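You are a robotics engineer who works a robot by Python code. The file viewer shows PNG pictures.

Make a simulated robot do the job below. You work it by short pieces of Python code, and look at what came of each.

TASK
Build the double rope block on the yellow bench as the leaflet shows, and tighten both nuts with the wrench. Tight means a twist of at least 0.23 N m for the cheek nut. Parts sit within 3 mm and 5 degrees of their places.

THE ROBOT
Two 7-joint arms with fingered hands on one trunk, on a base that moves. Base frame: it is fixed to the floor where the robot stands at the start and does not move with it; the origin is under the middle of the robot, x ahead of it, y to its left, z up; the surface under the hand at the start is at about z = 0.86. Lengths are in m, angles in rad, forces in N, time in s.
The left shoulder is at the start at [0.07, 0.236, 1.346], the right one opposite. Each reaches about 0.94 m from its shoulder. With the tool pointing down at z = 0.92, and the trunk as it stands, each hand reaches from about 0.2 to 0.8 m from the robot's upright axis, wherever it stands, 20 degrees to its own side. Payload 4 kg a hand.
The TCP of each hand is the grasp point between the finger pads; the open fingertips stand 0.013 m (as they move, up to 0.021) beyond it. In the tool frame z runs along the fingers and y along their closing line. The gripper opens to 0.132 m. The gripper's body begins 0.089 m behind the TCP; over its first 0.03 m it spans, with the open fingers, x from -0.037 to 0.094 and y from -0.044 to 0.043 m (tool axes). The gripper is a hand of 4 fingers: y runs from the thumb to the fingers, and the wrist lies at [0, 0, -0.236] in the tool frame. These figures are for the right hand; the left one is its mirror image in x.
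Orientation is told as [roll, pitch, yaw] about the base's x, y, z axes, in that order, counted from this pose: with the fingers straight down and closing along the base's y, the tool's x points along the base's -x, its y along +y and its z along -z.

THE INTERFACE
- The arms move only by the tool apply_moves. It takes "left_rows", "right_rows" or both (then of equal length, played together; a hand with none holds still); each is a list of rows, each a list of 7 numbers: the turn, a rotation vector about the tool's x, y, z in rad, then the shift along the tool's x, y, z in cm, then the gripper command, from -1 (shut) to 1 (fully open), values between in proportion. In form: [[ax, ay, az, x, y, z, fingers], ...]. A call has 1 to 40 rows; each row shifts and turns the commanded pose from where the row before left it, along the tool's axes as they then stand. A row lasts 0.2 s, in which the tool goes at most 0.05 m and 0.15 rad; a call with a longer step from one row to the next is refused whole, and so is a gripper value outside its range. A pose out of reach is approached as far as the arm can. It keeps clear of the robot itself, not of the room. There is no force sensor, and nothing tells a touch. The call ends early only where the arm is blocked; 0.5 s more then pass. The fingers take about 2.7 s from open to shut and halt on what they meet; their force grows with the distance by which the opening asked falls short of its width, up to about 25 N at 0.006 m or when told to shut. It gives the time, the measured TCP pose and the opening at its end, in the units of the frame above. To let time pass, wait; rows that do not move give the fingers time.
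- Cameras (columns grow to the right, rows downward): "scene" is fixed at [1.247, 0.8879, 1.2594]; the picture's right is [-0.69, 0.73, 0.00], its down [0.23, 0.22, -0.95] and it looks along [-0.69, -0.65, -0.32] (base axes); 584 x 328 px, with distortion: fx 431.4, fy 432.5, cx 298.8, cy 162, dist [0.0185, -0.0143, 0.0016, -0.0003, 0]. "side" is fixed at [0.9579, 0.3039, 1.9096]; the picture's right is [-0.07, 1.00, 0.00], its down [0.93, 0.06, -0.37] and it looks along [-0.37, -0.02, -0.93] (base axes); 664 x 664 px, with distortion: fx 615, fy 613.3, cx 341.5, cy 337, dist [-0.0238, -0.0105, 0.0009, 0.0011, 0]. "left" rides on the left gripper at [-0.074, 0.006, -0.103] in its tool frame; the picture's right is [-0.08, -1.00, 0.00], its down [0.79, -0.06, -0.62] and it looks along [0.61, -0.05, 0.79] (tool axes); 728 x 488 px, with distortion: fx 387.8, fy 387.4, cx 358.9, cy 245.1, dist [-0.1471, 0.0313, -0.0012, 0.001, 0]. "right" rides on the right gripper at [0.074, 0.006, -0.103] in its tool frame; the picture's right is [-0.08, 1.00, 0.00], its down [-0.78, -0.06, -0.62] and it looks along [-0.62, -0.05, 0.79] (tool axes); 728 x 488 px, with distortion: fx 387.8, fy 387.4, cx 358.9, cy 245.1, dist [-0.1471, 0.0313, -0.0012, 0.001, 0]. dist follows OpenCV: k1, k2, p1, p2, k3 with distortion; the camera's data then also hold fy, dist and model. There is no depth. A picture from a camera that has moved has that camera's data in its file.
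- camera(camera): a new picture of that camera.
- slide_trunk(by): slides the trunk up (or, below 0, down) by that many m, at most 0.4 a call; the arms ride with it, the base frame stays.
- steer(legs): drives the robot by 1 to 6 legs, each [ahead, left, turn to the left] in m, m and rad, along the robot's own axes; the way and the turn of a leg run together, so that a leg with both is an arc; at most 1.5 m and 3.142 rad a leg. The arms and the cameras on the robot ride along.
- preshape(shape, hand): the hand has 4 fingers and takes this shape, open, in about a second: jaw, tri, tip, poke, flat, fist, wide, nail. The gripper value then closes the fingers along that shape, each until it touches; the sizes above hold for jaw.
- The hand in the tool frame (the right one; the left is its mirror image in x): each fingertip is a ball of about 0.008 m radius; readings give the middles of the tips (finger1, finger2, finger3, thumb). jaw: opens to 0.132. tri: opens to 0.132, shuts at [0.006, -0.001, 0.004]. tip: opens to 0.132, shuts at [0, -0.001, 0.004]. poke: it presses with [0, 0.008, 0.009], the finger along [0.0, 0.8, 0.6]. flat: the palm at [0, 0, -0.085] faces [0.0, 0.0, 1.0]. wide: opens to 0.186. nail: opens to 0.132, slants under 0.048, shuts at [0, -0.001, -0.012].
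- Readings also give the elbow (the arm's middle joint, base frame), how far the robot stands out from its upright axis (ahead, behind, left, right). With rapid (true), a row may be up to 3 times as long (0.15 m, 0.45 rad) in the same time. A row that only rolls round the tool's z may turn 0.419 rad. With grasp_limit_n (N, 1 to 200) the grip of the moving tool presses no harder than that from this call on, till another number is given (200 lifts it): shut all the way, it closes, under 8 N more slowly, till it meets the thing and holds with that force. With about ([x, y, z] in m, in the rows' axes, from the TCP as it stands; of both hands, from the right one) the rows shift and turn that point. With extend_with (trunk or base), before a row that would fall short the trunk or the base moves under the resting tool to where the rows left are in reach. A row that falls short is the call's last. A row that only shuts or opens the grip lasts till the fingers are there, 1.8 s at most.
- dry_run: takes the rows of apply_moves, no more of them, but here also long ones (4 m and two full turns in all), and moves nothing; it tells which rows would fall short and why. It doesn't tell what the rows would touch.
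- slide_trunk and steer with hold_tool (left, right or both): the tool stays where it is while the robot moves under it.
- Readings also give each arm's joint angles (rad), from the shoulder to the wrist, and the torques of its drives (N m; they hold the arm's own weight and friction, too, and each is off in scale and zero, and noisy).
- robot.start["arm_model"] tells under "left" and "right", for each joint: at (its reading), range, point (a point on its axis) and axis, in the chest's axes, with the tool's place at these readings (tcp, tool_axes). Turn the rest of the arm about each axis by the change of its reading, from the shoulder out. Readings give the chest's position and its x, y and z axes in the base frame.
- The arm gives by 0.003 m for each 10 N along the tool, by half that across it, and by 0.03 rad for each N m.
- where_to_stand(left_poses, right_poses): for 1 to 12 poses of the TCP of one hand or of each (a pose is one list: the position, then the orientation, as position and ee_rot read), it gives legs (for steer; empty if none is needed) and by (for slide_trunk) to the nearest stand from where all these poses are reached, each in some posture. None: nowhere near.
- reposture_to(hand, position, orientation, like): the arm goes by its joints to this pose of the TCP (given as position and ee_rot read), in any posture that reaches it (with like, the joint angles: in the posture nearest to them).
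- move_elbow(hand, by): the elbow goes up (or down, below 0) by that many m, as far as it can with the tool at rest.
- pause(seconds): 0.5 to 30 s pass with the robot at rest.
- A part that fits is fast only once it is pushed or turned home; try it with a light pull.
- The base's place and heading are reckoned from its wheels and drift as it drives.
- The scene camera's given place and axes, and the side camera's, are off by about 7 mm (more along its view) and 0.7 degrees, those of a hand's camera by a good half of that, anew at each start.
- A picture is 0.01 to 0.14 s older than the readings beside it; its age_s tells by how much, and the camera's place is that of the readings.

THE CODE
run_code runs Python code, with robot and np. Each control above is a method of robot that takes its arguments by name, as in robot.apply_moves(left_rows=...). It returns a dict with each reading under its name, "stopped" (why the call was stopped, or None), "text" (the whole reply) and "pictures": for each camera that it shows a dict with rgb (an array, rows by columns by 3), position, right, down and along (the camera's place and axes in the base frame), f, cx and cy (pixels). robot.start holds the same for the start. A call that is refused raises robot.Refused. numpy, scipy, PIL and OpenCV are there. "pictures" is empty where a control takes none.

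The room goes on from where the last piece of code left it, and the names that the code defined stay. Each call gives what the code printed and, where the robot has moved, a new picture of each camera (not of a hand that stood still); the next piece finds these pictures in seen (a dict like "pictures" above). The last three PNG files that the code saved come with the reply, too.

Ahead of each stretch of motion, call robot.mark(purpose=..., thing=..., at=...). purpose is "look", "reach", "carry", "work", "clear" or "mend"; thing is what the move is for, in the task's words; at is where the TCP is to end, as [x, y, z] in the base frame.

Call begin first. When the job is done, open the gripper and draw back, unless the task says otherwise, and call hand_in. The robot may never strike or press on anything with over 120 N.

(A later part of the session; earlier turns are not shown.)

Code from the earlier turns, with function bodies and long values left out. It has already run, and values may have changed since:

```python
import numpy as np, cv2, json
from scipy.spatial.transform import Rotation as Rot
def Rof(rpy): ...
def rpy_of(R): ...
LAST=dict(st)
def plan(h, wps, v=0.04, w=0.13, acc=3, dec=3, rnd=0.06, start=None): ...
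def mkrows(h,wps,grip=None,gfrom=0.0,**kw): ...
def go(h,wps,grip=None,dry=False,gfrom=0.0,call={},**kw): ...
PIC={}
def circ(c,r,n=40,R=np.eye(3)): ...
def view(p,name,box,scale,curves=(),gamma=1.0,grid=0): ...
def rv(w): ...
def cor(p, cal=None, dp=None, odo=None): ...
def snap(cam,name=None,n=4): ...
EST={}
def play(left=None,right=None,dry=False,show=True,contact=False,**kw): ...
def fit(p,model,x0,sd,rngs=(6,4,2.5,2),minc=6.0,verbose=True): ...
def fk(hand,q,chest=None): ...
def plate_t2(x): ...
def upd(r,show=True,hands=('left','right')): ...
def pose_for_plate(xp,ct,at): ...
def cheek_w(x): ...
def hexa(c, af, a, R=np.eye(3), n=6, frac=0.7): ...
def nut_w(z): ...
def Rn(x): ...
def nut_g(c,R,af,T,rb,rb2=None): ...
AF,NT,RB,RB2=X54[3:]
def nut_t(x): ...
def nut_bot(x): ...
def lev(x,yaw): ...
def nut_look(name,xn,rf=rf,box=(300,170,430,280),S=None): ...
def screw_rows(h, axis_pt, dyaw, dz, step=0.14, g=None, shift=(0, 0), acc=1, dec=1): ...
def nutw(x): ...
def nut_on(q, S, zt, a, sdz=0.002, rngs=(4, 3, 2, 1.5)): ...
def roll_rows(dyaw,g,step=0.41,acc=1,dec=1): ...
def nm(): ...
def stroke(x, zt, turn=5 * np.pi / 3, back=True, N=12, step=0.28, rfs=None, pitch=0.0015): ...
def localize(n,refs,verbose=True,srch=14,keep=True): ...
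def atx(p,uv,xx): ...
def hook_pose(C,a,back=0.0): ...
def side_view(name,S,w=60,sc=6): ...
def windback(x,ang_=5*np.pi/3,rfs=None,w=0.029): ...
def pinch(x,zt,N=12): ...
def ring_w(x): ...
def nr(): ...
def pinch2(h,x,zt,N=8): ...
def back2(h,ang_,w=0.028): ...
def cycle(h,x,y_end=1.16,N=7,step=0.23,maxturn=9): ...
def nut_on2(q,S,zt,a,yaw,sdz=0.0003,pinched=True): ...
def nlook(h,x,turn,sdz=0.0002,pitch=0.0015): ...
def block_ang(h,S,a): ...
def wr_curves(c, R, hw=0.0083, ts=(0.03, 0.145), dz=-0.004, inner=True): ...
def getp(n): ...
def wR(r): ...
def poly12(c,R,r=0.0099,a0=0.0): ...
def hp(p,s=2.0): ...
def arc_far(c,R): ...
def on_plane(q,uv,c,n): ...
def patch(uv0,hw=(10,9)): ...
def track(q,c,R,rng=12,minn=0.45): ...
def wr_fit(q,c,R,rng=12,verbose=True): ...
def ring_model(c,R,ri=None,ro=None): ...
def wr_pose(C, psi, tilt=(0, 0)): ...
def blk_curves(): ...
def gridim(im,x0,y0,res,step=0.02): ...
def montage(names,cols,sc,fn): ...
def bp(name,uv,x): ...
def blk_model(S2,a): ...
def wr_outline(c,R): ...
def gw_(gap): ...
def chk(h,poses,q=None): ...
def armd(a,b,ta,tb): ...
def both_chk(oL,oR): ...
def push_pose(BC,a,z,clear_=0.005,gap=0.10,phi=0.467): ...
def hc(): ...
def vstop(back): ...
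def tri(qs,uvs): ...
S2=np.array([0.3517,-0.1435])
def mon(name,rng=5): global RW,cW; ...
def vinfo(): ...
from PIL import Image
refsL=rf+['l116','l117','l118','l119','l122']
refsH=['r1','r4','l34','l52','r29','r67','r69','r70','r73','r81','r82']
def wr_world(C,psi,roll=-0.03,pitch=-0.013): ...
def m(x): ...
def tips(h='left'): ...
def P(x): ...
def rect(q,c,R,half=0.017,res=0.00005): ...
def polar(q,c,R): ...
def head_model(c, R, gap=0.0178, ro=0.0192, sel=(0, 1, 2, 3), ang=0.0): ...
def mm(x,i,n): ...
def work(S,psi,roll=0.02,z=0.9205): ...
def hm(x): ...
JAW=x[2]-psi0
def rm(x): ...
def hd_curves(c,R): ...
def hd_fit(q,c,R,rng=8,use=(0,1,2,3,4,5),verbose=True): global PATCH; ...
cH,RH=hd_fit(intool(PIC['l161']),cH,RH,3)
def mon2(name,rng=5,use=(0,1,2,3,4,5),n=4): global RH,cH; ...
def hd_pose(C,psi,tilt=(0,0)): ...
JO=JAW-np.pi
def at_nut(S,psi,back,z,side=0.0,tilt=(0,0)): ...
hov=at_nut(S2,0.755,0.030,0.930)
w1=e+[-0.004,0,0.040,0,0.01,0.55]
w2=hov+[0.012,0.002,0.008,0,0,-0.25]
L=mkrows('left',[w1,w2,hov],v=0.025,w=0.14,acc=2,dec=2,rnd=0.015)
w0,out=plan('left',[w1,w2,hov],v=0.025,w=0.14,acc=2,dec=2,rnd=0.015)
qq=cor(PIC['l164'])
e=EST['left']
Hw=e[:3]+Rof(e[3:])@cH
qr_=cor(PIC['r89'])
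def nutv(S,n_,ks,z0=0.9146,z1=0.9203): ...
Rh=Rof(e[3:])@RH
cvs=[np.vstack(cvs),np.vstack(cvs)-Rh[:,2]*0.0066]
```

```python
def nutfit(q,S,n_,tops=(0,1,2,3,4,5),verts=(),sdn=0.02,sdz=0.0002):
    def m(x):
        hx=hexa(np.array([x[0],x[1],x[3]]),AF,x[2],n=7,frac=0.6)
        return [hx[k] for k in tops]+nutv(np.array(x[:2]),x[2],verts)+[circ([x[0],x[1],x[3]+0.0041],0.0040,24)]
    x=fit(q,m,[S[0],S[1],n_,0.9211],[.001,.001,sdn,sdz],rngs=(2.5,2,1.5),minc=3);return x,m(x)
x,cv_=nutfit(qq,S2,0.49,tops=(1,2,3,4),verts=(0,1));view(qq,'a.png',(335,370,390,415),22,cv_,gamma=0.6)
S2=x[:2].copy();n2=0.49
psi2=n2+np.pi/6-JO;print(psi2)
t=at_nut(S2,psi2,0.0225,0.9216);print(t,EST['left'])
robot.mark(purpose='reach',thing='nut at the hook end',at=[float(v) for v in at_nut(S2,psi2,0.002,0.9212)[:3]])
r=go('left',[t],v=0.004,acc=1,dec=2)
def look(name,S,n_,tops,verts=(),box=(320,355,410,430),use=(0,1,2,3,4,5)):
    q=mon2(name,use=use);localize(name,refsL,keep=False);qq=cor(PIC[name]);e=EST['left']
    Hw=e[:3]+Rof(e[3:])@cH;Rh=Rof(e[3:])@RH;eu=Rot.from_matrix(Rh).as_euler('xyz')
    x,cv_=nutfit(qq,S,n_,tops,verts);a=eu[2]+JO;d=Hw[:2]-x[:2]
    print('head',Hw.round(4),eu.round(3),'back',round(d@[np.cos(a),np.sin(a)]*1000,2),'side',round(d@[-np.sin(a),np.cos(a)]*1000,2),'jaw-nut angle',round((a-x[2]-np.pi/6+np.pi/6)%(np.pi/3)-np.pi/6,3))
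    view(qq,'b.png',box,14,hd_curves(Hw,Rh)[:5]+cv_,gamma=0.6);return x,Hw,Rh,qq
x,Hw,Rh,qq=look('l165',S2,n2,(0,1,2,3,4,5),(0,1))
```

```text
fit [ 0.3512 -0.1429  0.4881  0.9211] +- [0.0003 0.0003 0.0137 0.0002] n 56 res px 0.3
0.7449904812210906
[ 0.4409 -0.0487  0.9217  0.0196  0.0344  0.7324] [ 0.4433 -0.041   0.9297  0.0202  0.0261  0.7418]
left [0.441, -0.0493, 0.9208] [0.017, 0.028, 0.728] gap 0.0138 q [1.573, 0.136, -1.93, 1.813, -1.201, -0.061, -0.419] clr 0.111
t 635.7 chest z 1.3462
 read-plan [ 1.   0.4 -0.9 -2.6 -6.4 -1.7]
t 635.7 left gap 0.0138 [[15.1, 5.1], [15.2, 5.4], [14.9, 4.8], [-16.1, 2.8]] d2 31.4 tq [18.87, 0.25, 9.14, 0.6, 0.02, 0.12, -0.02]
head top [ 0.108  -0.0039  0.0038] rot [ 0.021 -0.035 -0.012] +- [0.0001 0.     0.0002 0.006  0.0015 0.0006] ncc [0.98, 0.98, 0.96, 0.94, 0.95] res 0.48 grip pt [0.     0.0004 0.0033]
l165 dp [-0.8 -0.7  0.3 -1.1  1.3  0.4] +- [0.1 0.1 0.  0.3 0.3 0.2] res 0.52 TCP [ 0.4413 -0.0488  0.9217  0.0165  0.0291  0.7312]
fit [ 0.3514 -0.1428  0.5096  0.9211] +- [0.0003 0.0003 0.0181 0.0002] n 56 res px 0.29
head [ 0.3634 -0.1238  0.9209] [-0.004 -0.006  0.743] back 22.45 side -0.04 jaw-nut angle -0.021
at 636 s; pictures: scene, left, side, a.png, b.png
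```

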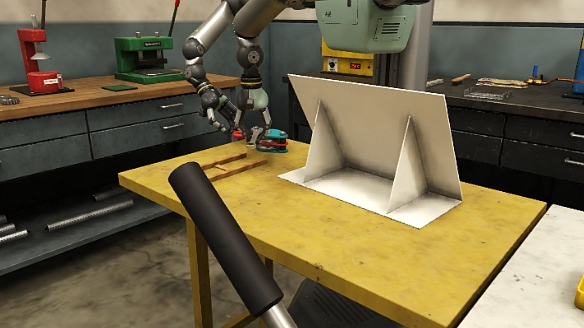

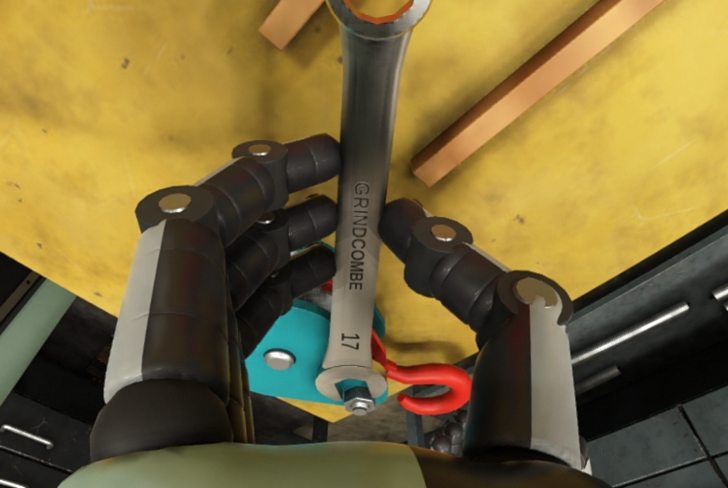

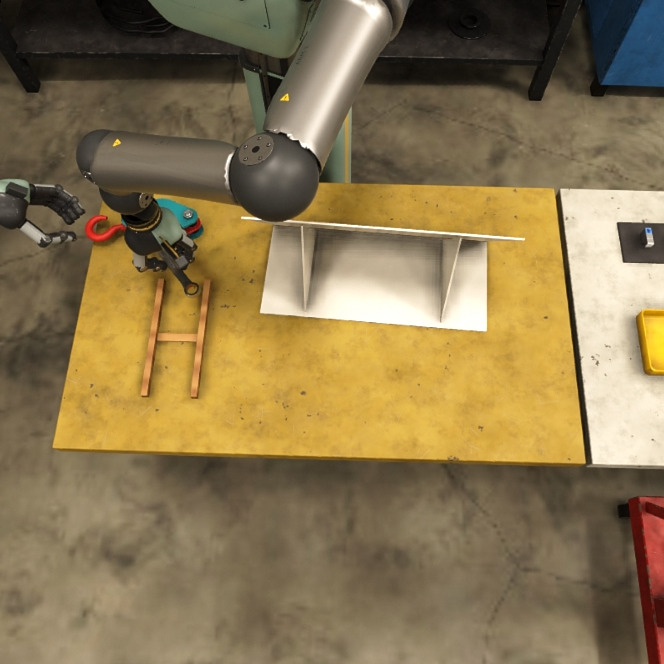

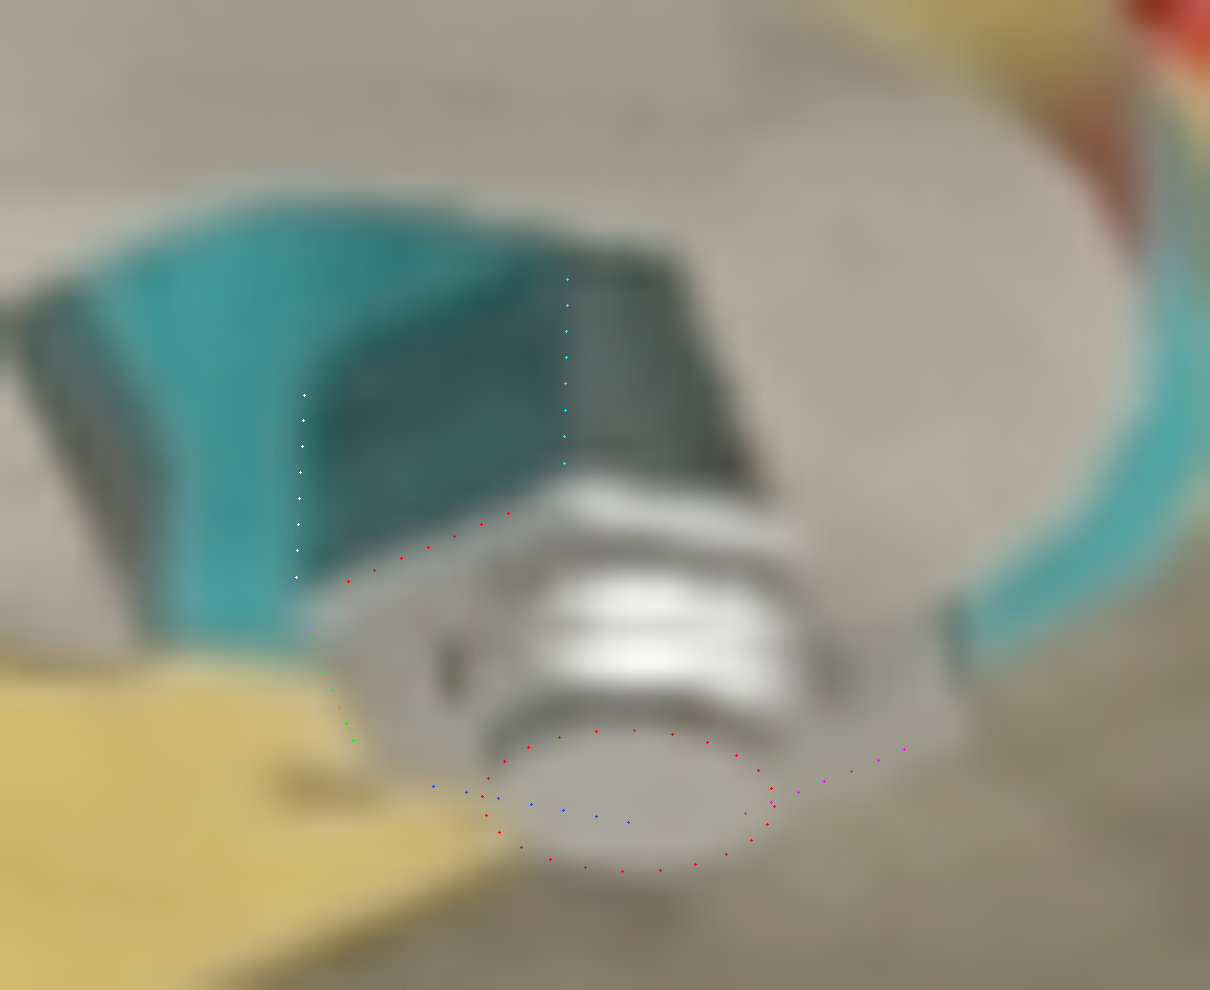

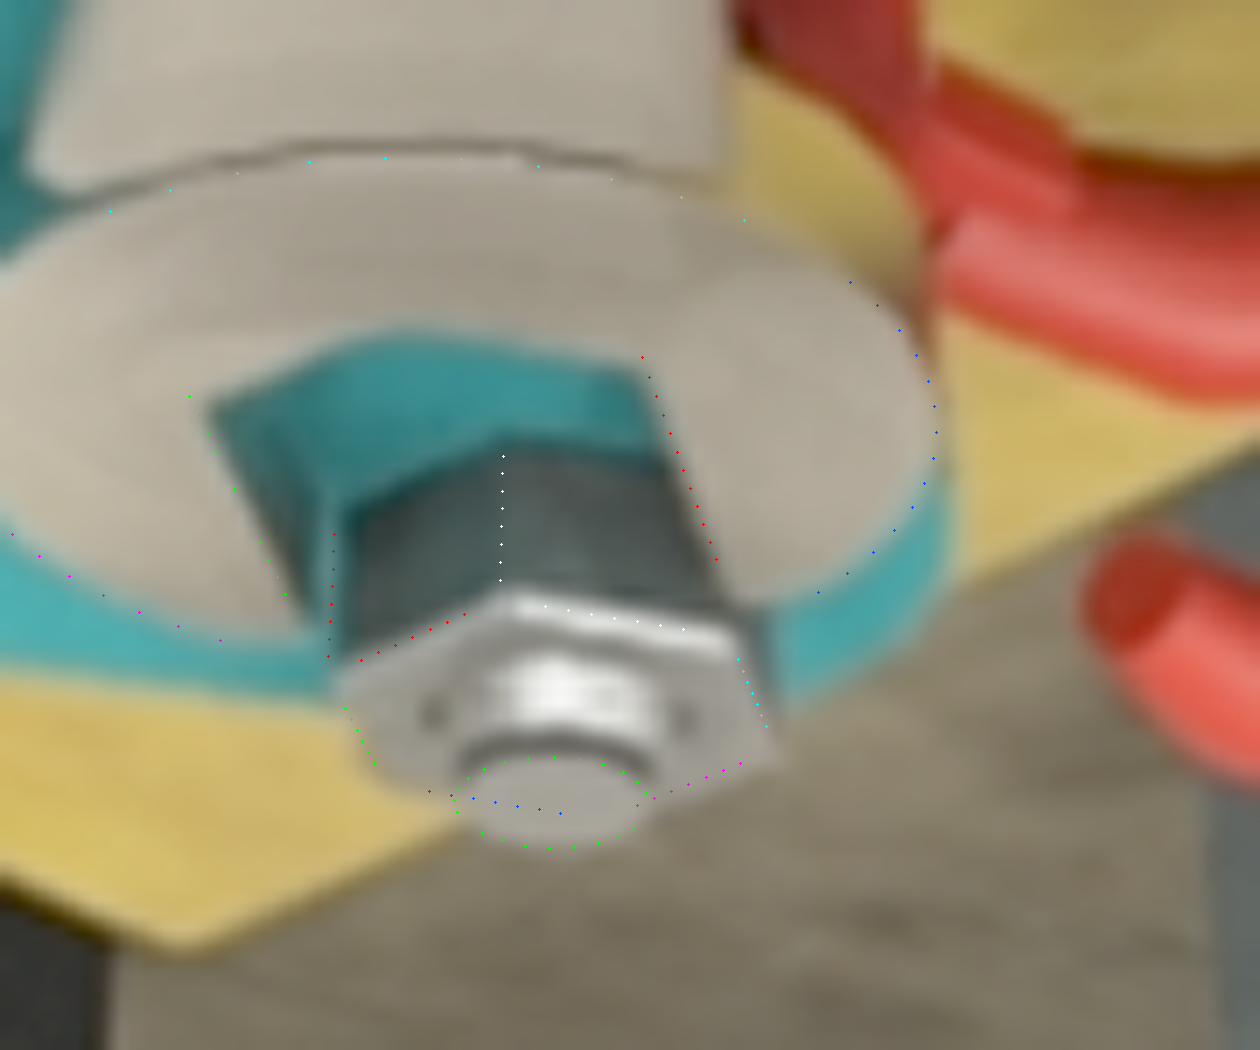

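```python
S2=x[:2].copy();n2=0.497;psi2=n2+np.pi/6-JO
t=at_nut(S2,psi2,0.0145,0.9211);print(t,EST['left'])
r=go('left',[t],v=0.003,acc=1,dec=1)
x,Hw,Rh,qq=look('l166',S2,n2,(0,1,2,3,4,5),(0,))
```

```text
[ 0.4363 -0.0547  0.9212  0.0208  0.0351  0.74  ] [ 0.4413 -0.0488  0.9217  0.0165  0.0291  0.7312]
left [0.4361, -0.0556, 0.9207] [0.018, 0.036, 0.738] gap 0.0138 q [1.566, 0.122, -1.925, 1.801, -1.201, -0.058, -0.407] clr 0.112
t 636.7 chest z 1.3461
 read-plan [ 0.8  0.1 -0.5 -2.8  0.9  0.6]
t 636.7 left gap 0.0138 [[15.1, 5.1], [15.2, 5.4], [14.9, 4.8], [-16.1, 2.8]] d2 31.4 tq [18.54, 0.24, 9.39, 0.68, 0.11, 0.0, -0.07]
head top [ 0.108  -0.0034  0.004 ] rot [ 0.022 -0.037 -0.008] +- [0.0001 0.     0.0002 0.0066 0.0016 0.0006] ncc [0.98, 0.97, 0.96, 0.94, 0.95] res 0.46 grip pt [-0.      0.0003  0.0032]
l166 dp [-0.7 -0.5 -0.1 -0.1  1.5  0. ] +- [0.1 0.1 0.  0.4 0.3 0.2] res 0.4 TCP [ 0.4367 -0.0553  0.921   0.0186  0.0359  0.7405]
fit [ 0.3513 -0.1427  0.5134  0.9212] +- [0.0003 0.0003 0.0142 0.0002] n 55 res px 0.27
head [ 0.3591 -0.1307  0.9208] [-0.004 -0.002  0.748] back 14.31 side -0.33 jaw-nut angle -0.02
at 637 s; pictures: scene, left, side, b.png
```

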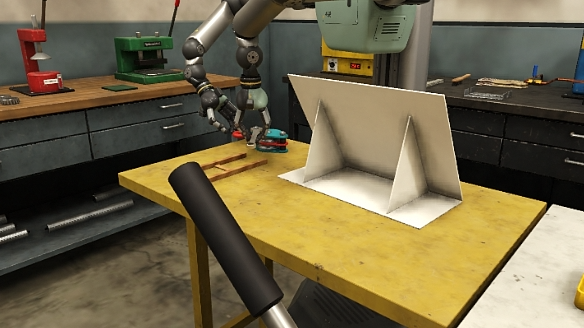

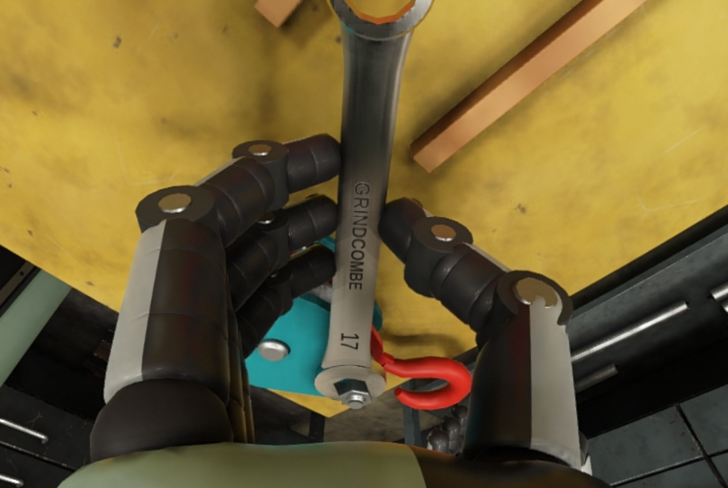

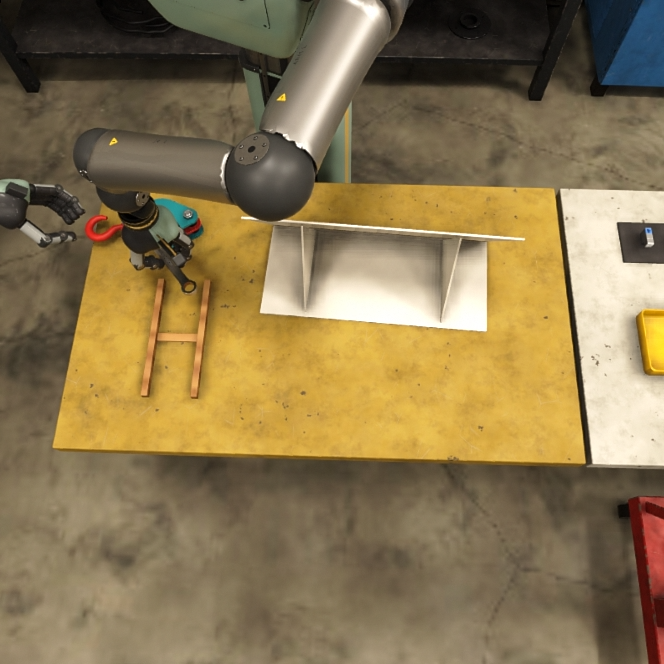

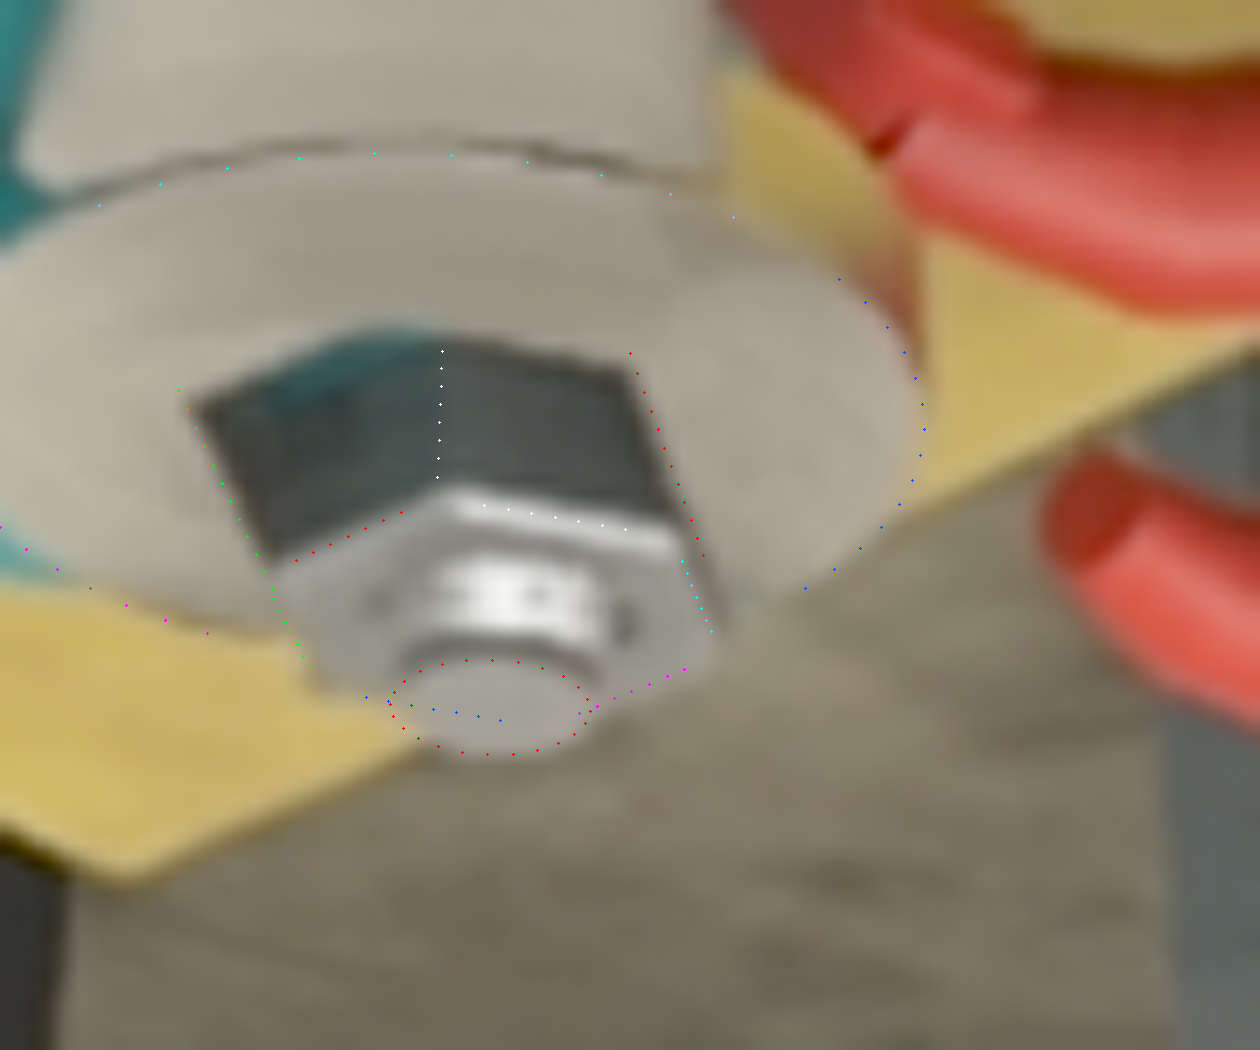

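```python
S2=x[:2].copy();psi2=0.752
t=at_nut(S2,psi2,0.0022,0.9210);print(t,EST['left'])
r=go('left',[t],v=0.004,acc=1,dec=2)
x,Hw,Rh,qq=look('l167',S2,0.505,(0,1,3,4),(),box=(305,350,395,425))
```

```text
[ 0.4297 -0.0651  0.921   0.0223  0.0375  0.7447] [ 0.4367 -0.0553  0.921   0.0186  0.0359  0.7405]
left [0.4305, -0.0654, 0.9208] [0.03, 0.031, 0.738] gap 0.0138 q [1.559, 0.086, -1.918, 1.773, -1.211, -0.045, -0.394] clr 0.114
t 637.9 chest z 1.3462
 read-plan [ 1.8  0.7 -0.2  7.7 -6.5 -4.1]
t 637.9 left gap 0.0138 [[15.1, 5.1], [15.2, 5.4], [14.9, 4.8], [-16.1, 2.8]] d2 31.4 tq [17.93, -0.68, 10.47, 1.07, 0.82, 0.3, -0.1]
head top [ 0.1077 -0.0041  0.0033] rot [ 0.02  -0.03  -0.014] +- [0.0001 0.     0.0002 0.0061 0.0015 0.0006] ncc [0.98, 0.97, 0.97, 0.93, 0.94] res 0.46 grip pt [-0.0003  0.0003  0.0033]
l167 dp [-0.9  0.5 -0.6 -0.7  0.5  1.3] +- [0.1 0.1 0.  0.4 0.3 0.2] res 0.42 TCP [ 0.4301 -0.0641  0.9202  0.0294  0.0328  0.7428]
fit [ 0.3522 -0.1426  0.5047  0.9211] +- [0.0003 0.0003 0.0195 0.0002] n 32 res px 0.33
head [ 0.3534 -0.1398  0.9204] [0.01  0.002 0.756] back 3.0 side 0.38 jaw-nut angle -0.004
at 638 s; pictures: scene, left, side, b.png
```

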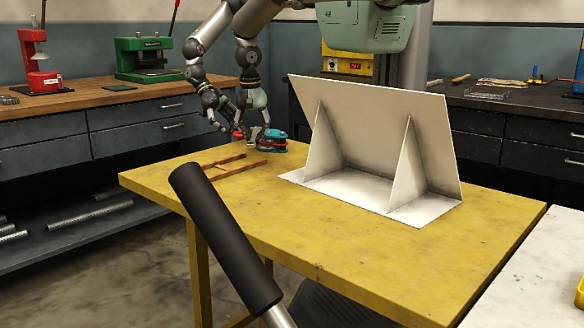

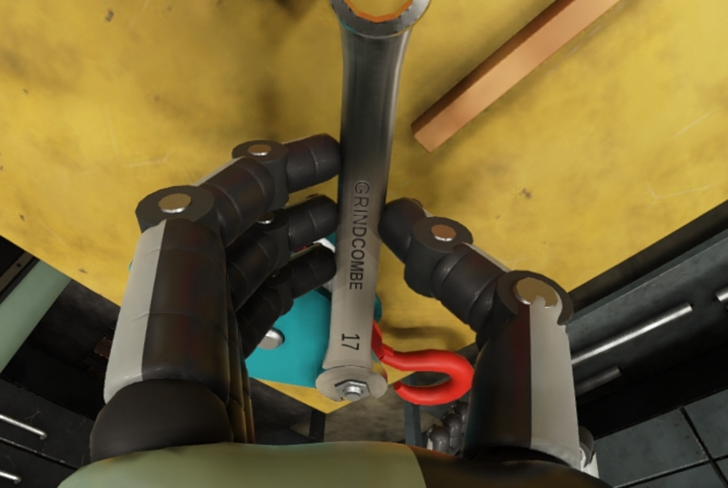

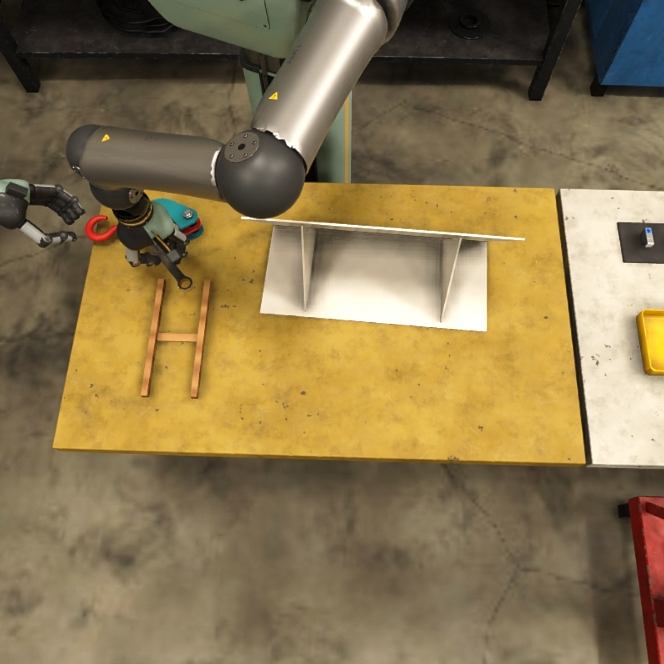

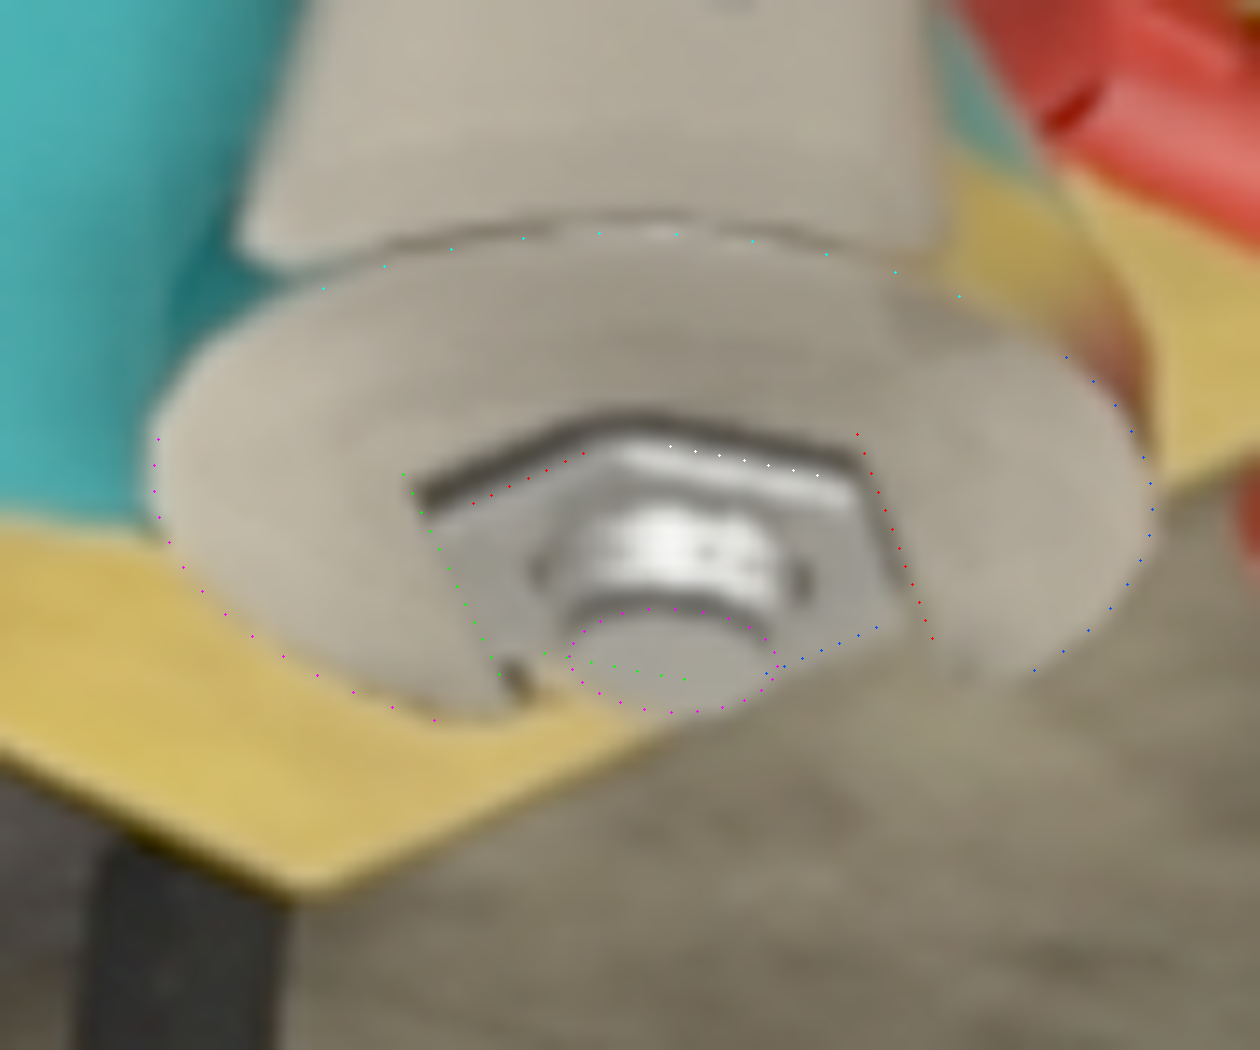

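```python
def jac(h):
    q=np.array(LAST[h+'_joint angles']);p,R,_=fk(h,q);J=np.zeros((6,7))
    for i in range(7):
        d=q.copy();d[i]+=1e-4;p1,R1,_=fk(h,d);J[:3,i]=(p1-p)/1e-4;J[3:,i]=Rot.from_matrix(R1@R.T).as_rotvec()/1e-4
    return J,p,R
TQ0={'left':np.array([0.06,0.03,-0.08]),'right':np.array([0.24,0.62,-0.19])}
def tq(h,n=12):
    out=[]
    for i in range(n):
        r=robot.camera(camera='scene')
        if h+'_joint torques' in r: out.append(r[h+'_joint torques'])
    return np.mean(out,0) if out else np.array(LAST[h+'_joint torques'])
r_=robot.camera(camera='scene');print([k for k in r_.keys()]);print(r_['text'][:400])
print(tq('left'),tq('left'),tq('right'))
J,p_,R_=jac('left');print(p_,J[:,4:].round(3))
```

```text
['stopped', 'text', 'taken', 'pictures']
taken
[17.93 -0.68 10.47  1.07  0.82  0.3  -0.1 ] [17.93 -0.68 10.47  1.07  0.82  0.3  -0.1 ] [20.18  2.02  5.42 -0.13  0.21  0.64 -0.34]
[ 0.427  -0.0652  0.9216] [[-0.133 -0.214  0.   ]
 [-0.285  0.1   -0.   ]
 [ 0.006  0.009 -0.   ]
 [-0.902  0.423  0.04 ]
 [ 0.423  0.906  0.001]
 [ 0.081 -0.018  0.999]]
at 638 s; pictures: none, as the robot has not moved
```

```python
def force(h='left',n=0,show=True):
    T=[LAST[h+'_joint torques']]
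    for i in range(n): upd(robot.pause(seconds=0.5),show=False);T.append(LAST[h+'_joint torques'])
    t=np.mean(T,0)[4:]-TQ0[h];J,p_,R_=jac(h)
    F=np.linalg.solve(J[:2,4:6].T,t[:2])
    if h=='left':
        a=EST['left'][5];ft=F@[np.sin(a),-np.cos(a)];fr=F@[np.cos(a),np.sin(a)]
        if show: print('F tangential %.2f radial(out) %.2f Mz %.3f -> twist %.3f'%(ft,fr,-t[2],ft*0.108))
    elif show: print('right F',F.round(2))
    return F
def rtrack(a,b,boxes):
    # shifts (px) of picture boxes from a to b
    A=cv2.cvtColor(PIC[a]['rgb'],cv2.COLOR_RGB2LAB).astype(np.float32);B=cv2.cvtColor(PIC[b]['rgb'],cv2.COLOR_RGB2LAB).astype(np.float32);out=[]
    for x0,y0,x1,y1 in boxes:
        m=cv2.matchTemplate(cv2.resize(B[y0-5:y1+5,x0-25:x1+25],None,fx=5,fy=5,interpolation=cv2.INTER_CUBIC),cv2.resize(A[y0:y1,x0:x1],None,fx=5,fy=5,interpolation=cv2.INTER_CUBIC),cv2.TM_SQDIFF)
        _,_,l,_=cv2.minMaxLoc(m);out.append((l[0]/5-25,l[1]/5-5))
    return out
S2=np.array([0.3517,-0.1428])
a=Hw*0;aj=0.756+JO
robot.mark(purpose='work',thing='nut at the hook end',at=[float(v) for v in at_nut(S2,0.55,0.003,0.9210)[:3]])
L=screw_rows('left',S2,-0.14,0,step=0.04,shift=0.0007*np.array([np.cos(aj),np.sin(aj)]));print(len(L))
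r=play(left=L,contact=True);force()
x,Hw,Rh,qq=look('l168',S2,0.48,(0,1,3,4),(),box=(305,350,395,425))
snap('right','r90',n=4)
Image.fromarray(np.vstack([view(PIC[n],None,(280,190,470,330),5,gamma=0.7) for n in('r89','r90')])).save('a.png')
BOX=[(345,225,395,250),(348,262,392,278),(308,286,340,300),(408,278,432,292)];print(rtrack('r89','r90',BOX))
```

```text
5
left [0.4392, -0.0767, 0.9212] [0.023, 0.039, 0.602] gap 0.0139 q [1.574, 0.063, -1.932, 1.717, -1.192, -0.012, -0.56] clr 0.121
t 639.3 chest z 1.3461
 read-plan [-0.5 -0.5  1.  -6.4  6.2  1.9]
F tangential 0.51 radial(out) -1.45 Mz 0.020 -> twist 0.055
t 639.3 left gap 0.0139 [[15.1, 5.1], [15.2, 5.4], [14.9, 4.8], [-16.1, 2.8]] d2 31.4 tq [19.05, -0.46, 9.91, 0.51, 0.53, 0.11, -0.1]
head top [ 0.1078 -0.0039  0.0046] rot [ 0.014 -0.042 -0.013] +- [0.0001 0.     0.0002 0.0066 0.0015 0.0006] ncc [0.97, 0.98, 0.96, 0.94, 0.94] res 0.43 grip pt [-0.0002  0.0004  0.0033]
l168 dp [ 0.   0.2 -0.7 -1.1  0.8  0.8] +- [0.1 0.1 0.  0.4 0.3 0.2] res 0.39 TCP [ 0.4403 -0.0756  0.921   0.0226  0.0385  0.6048]
fit [ 0.3517 -0.1427  0.4808  0.9212] +- [0.0004 0.0003 0.0199 0.0002] n 39 res px 0.42
head [ 0.3538 -0.1401  0.9205] [ 0.009 -0.004  0.617] back 3.33 side 0.12 jaw-nut angle -0.118
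[(-0.1999999999999993, 0.0), (-0.1999999999999993, -5.0), (-2.3999999999999986, 5.0), (0.0, 0.0)]
at 639 s; pictures: scene, left, side, b.png, a.png
```

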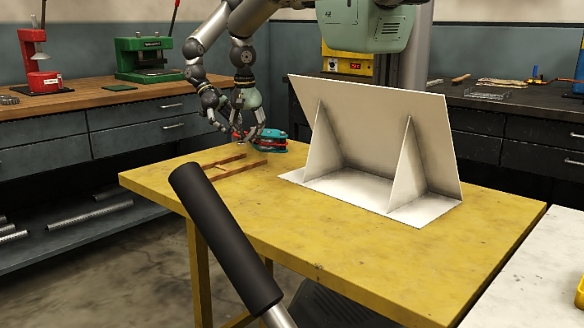

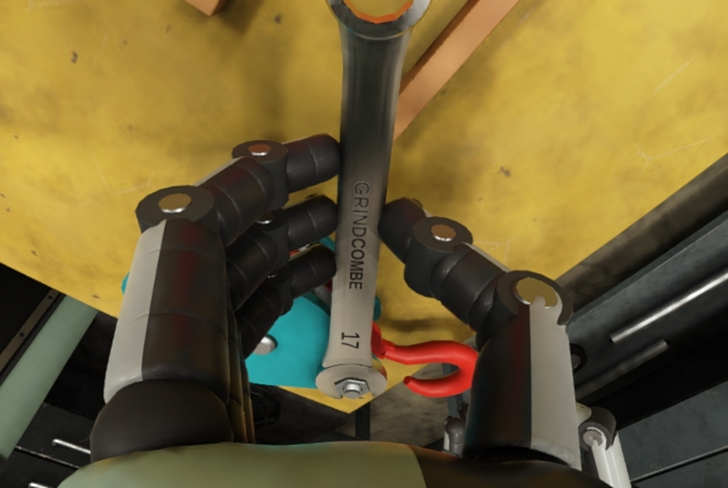

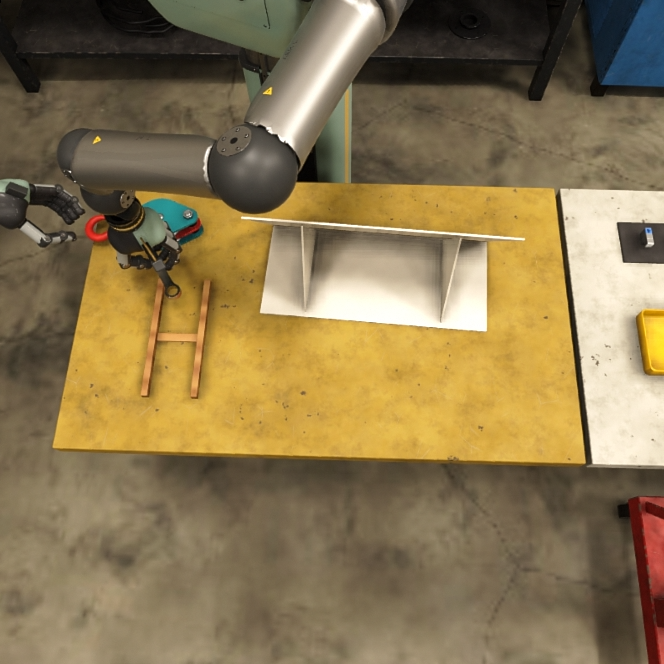

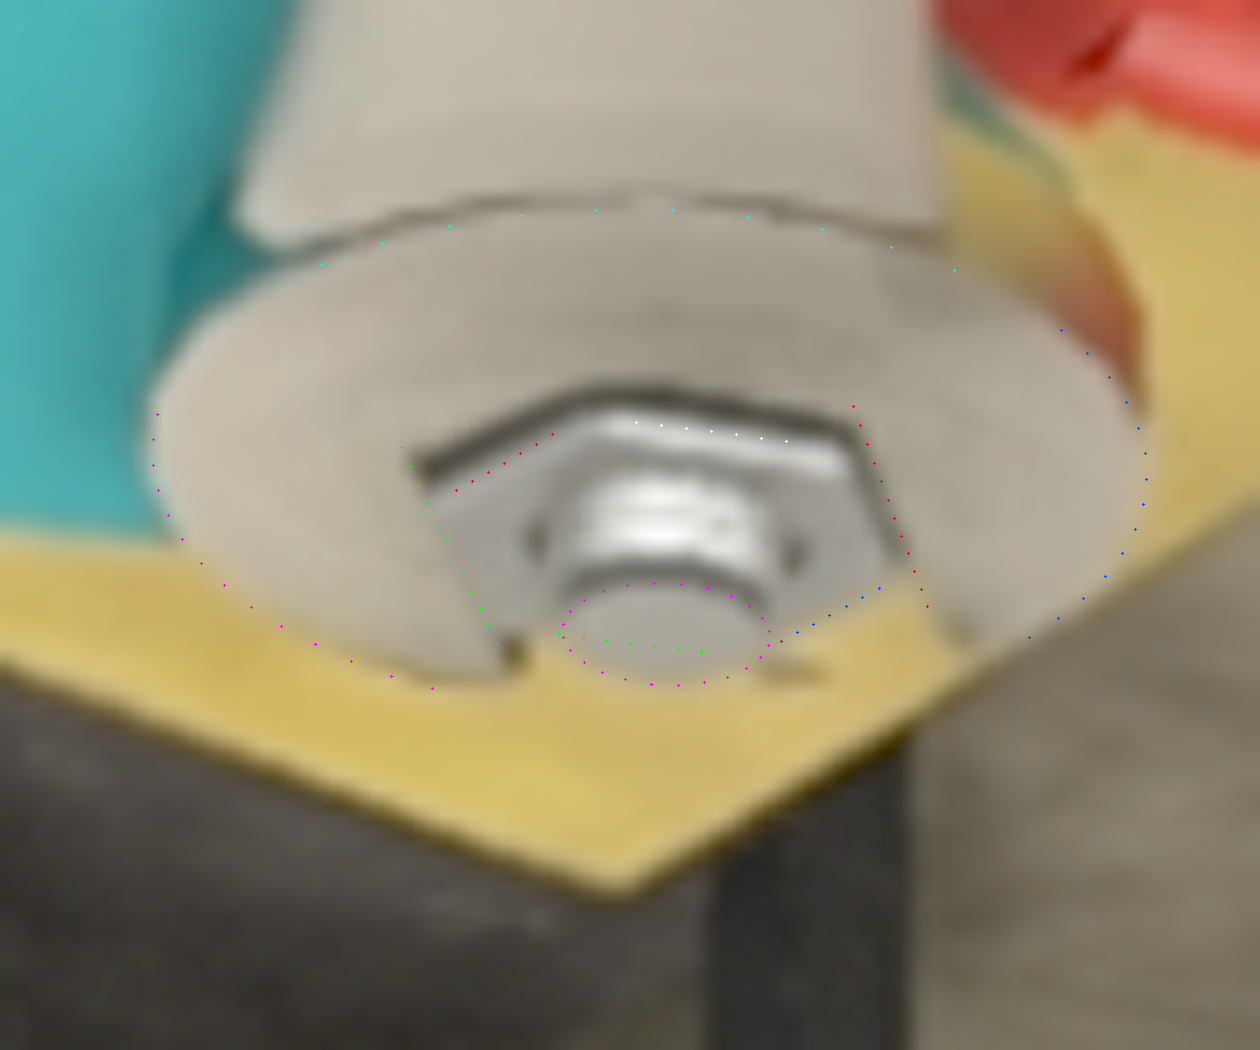

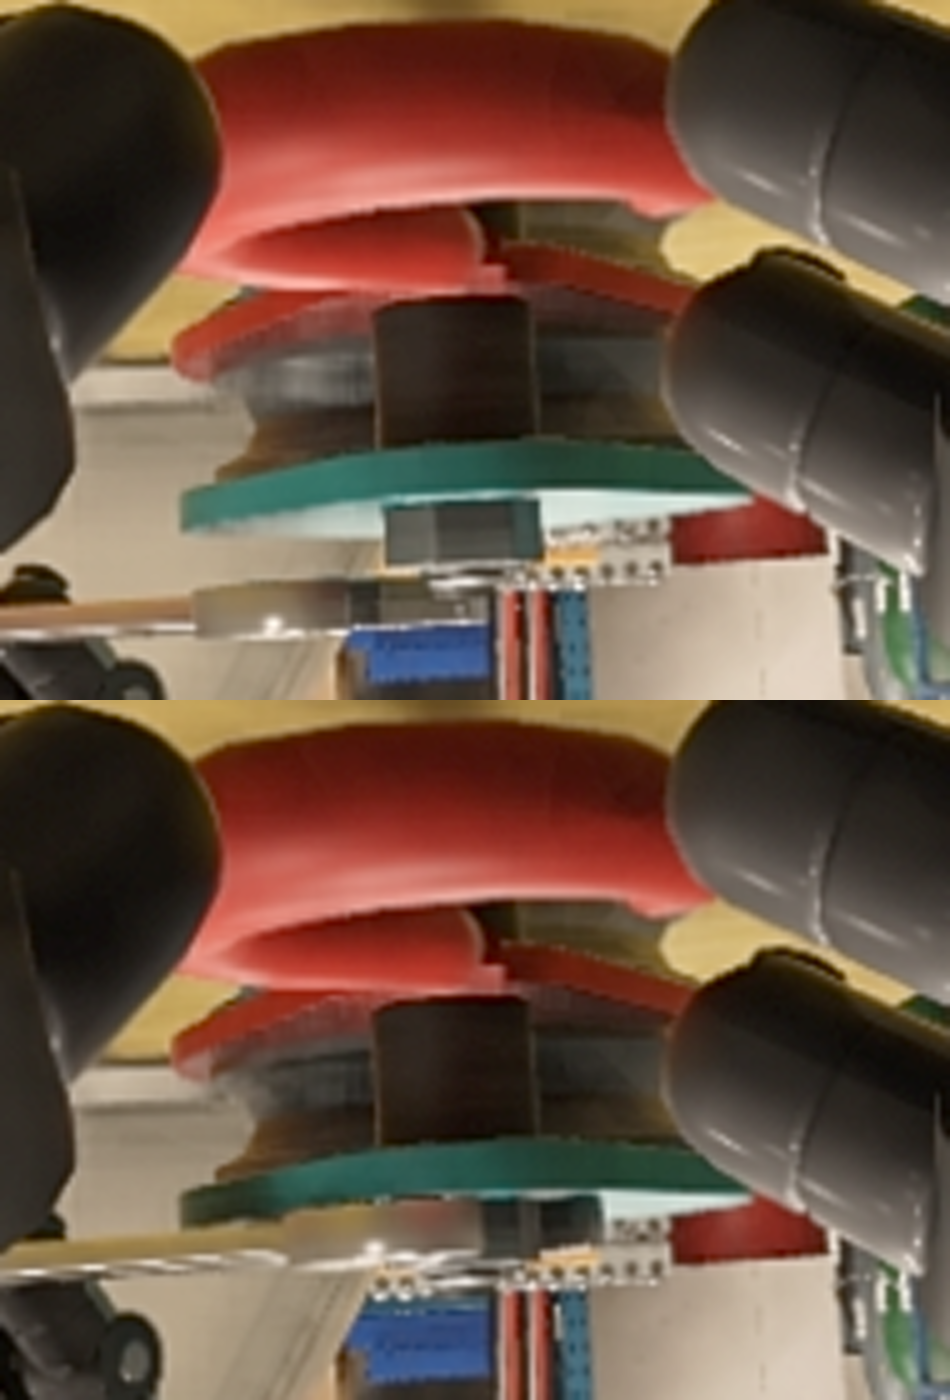

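```python
L=screw_rows('left',S2,-0.12,0,step=0.035,shift=0.0002*np.array([np.cos(0.85),np.sin(0.85)]));print(len(L))
r=play(left=L,contact=True);force()
x,Hw,Rh,qq=look('l169',S2,0.38,(0,1,3,4),(),box=(305,350,395,425))
snap('right','r91',n=4)
Image.fromarray(np.vstack([view(PIC[n],None,(280,190,470,330),5,gamma=0.7) for n in('r89','r91')])).save('a.png')
BOX=[(345,225,395,250),(348,252,392,272),(308,254,335,272)];print(rtrack('r89','r91',BOX))
```

```text
5
left [0.4468, -0.088, 0.9217] [0.024, 0.036, 0.482] gap 0.0139 q [1.588, 0.028, -1.946, 1.662, -1.182, 0.023, -0.7] clr 0.128
t 640.7 chest z 1.3461
 read-plan [-0.  -0.4  0.7  1.4 -2.5 -0.1]
F tangential 1.09 radial(out) -1.70 Mz -0.060 -> twist 0.117
t 640.7 left gap 0.0139 [[15.1, 5.1], [15.2, 5.4], [14.9, 4.8], [-16.1, 2.8]] d2 31.4 tq [19.4, 0.46, 10.36, 0.49, 0.69, 0.09, -0.02]
head top [ 0.1078 -0.0043  0.0052] rot [ 0.014 -0.047 -0.017] +- [0.0001 0.0001 0.0002 0.0063 0.0017 0.0008] ncc [0.98, 0.97, 0.96, 0.94, 0.95] res 0.28 grip pt [-0.0002  0.0004  0.0034]
l169 dp [-0.4  0.8 -0.  -1.6  1.6  0.7] +- [0.1 0.1 0.  0.4 0.3 0.2] res 0.51 TCP [ 0.4475 -0.0864  0.9218  0.0238  0.0376  0.4833]
fit [ 0.3516 -0.1427  0.3831  0.9211] +- [0.0004 0.0002 0.0201 0.0002] n 38 res px 0.28
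head [ 0.3539 -0.1403  0.9205] [ 0.01  -0.009  0.5  ] back 3.33 side 0.09 jaw-nut angle -0.138
[(0.3999999999999986, 0.0), (0.1999999999999993, -1.0), (0.0, 0.0)]
at 641 s; pictures: scene, left, side, b.png, a.png
```

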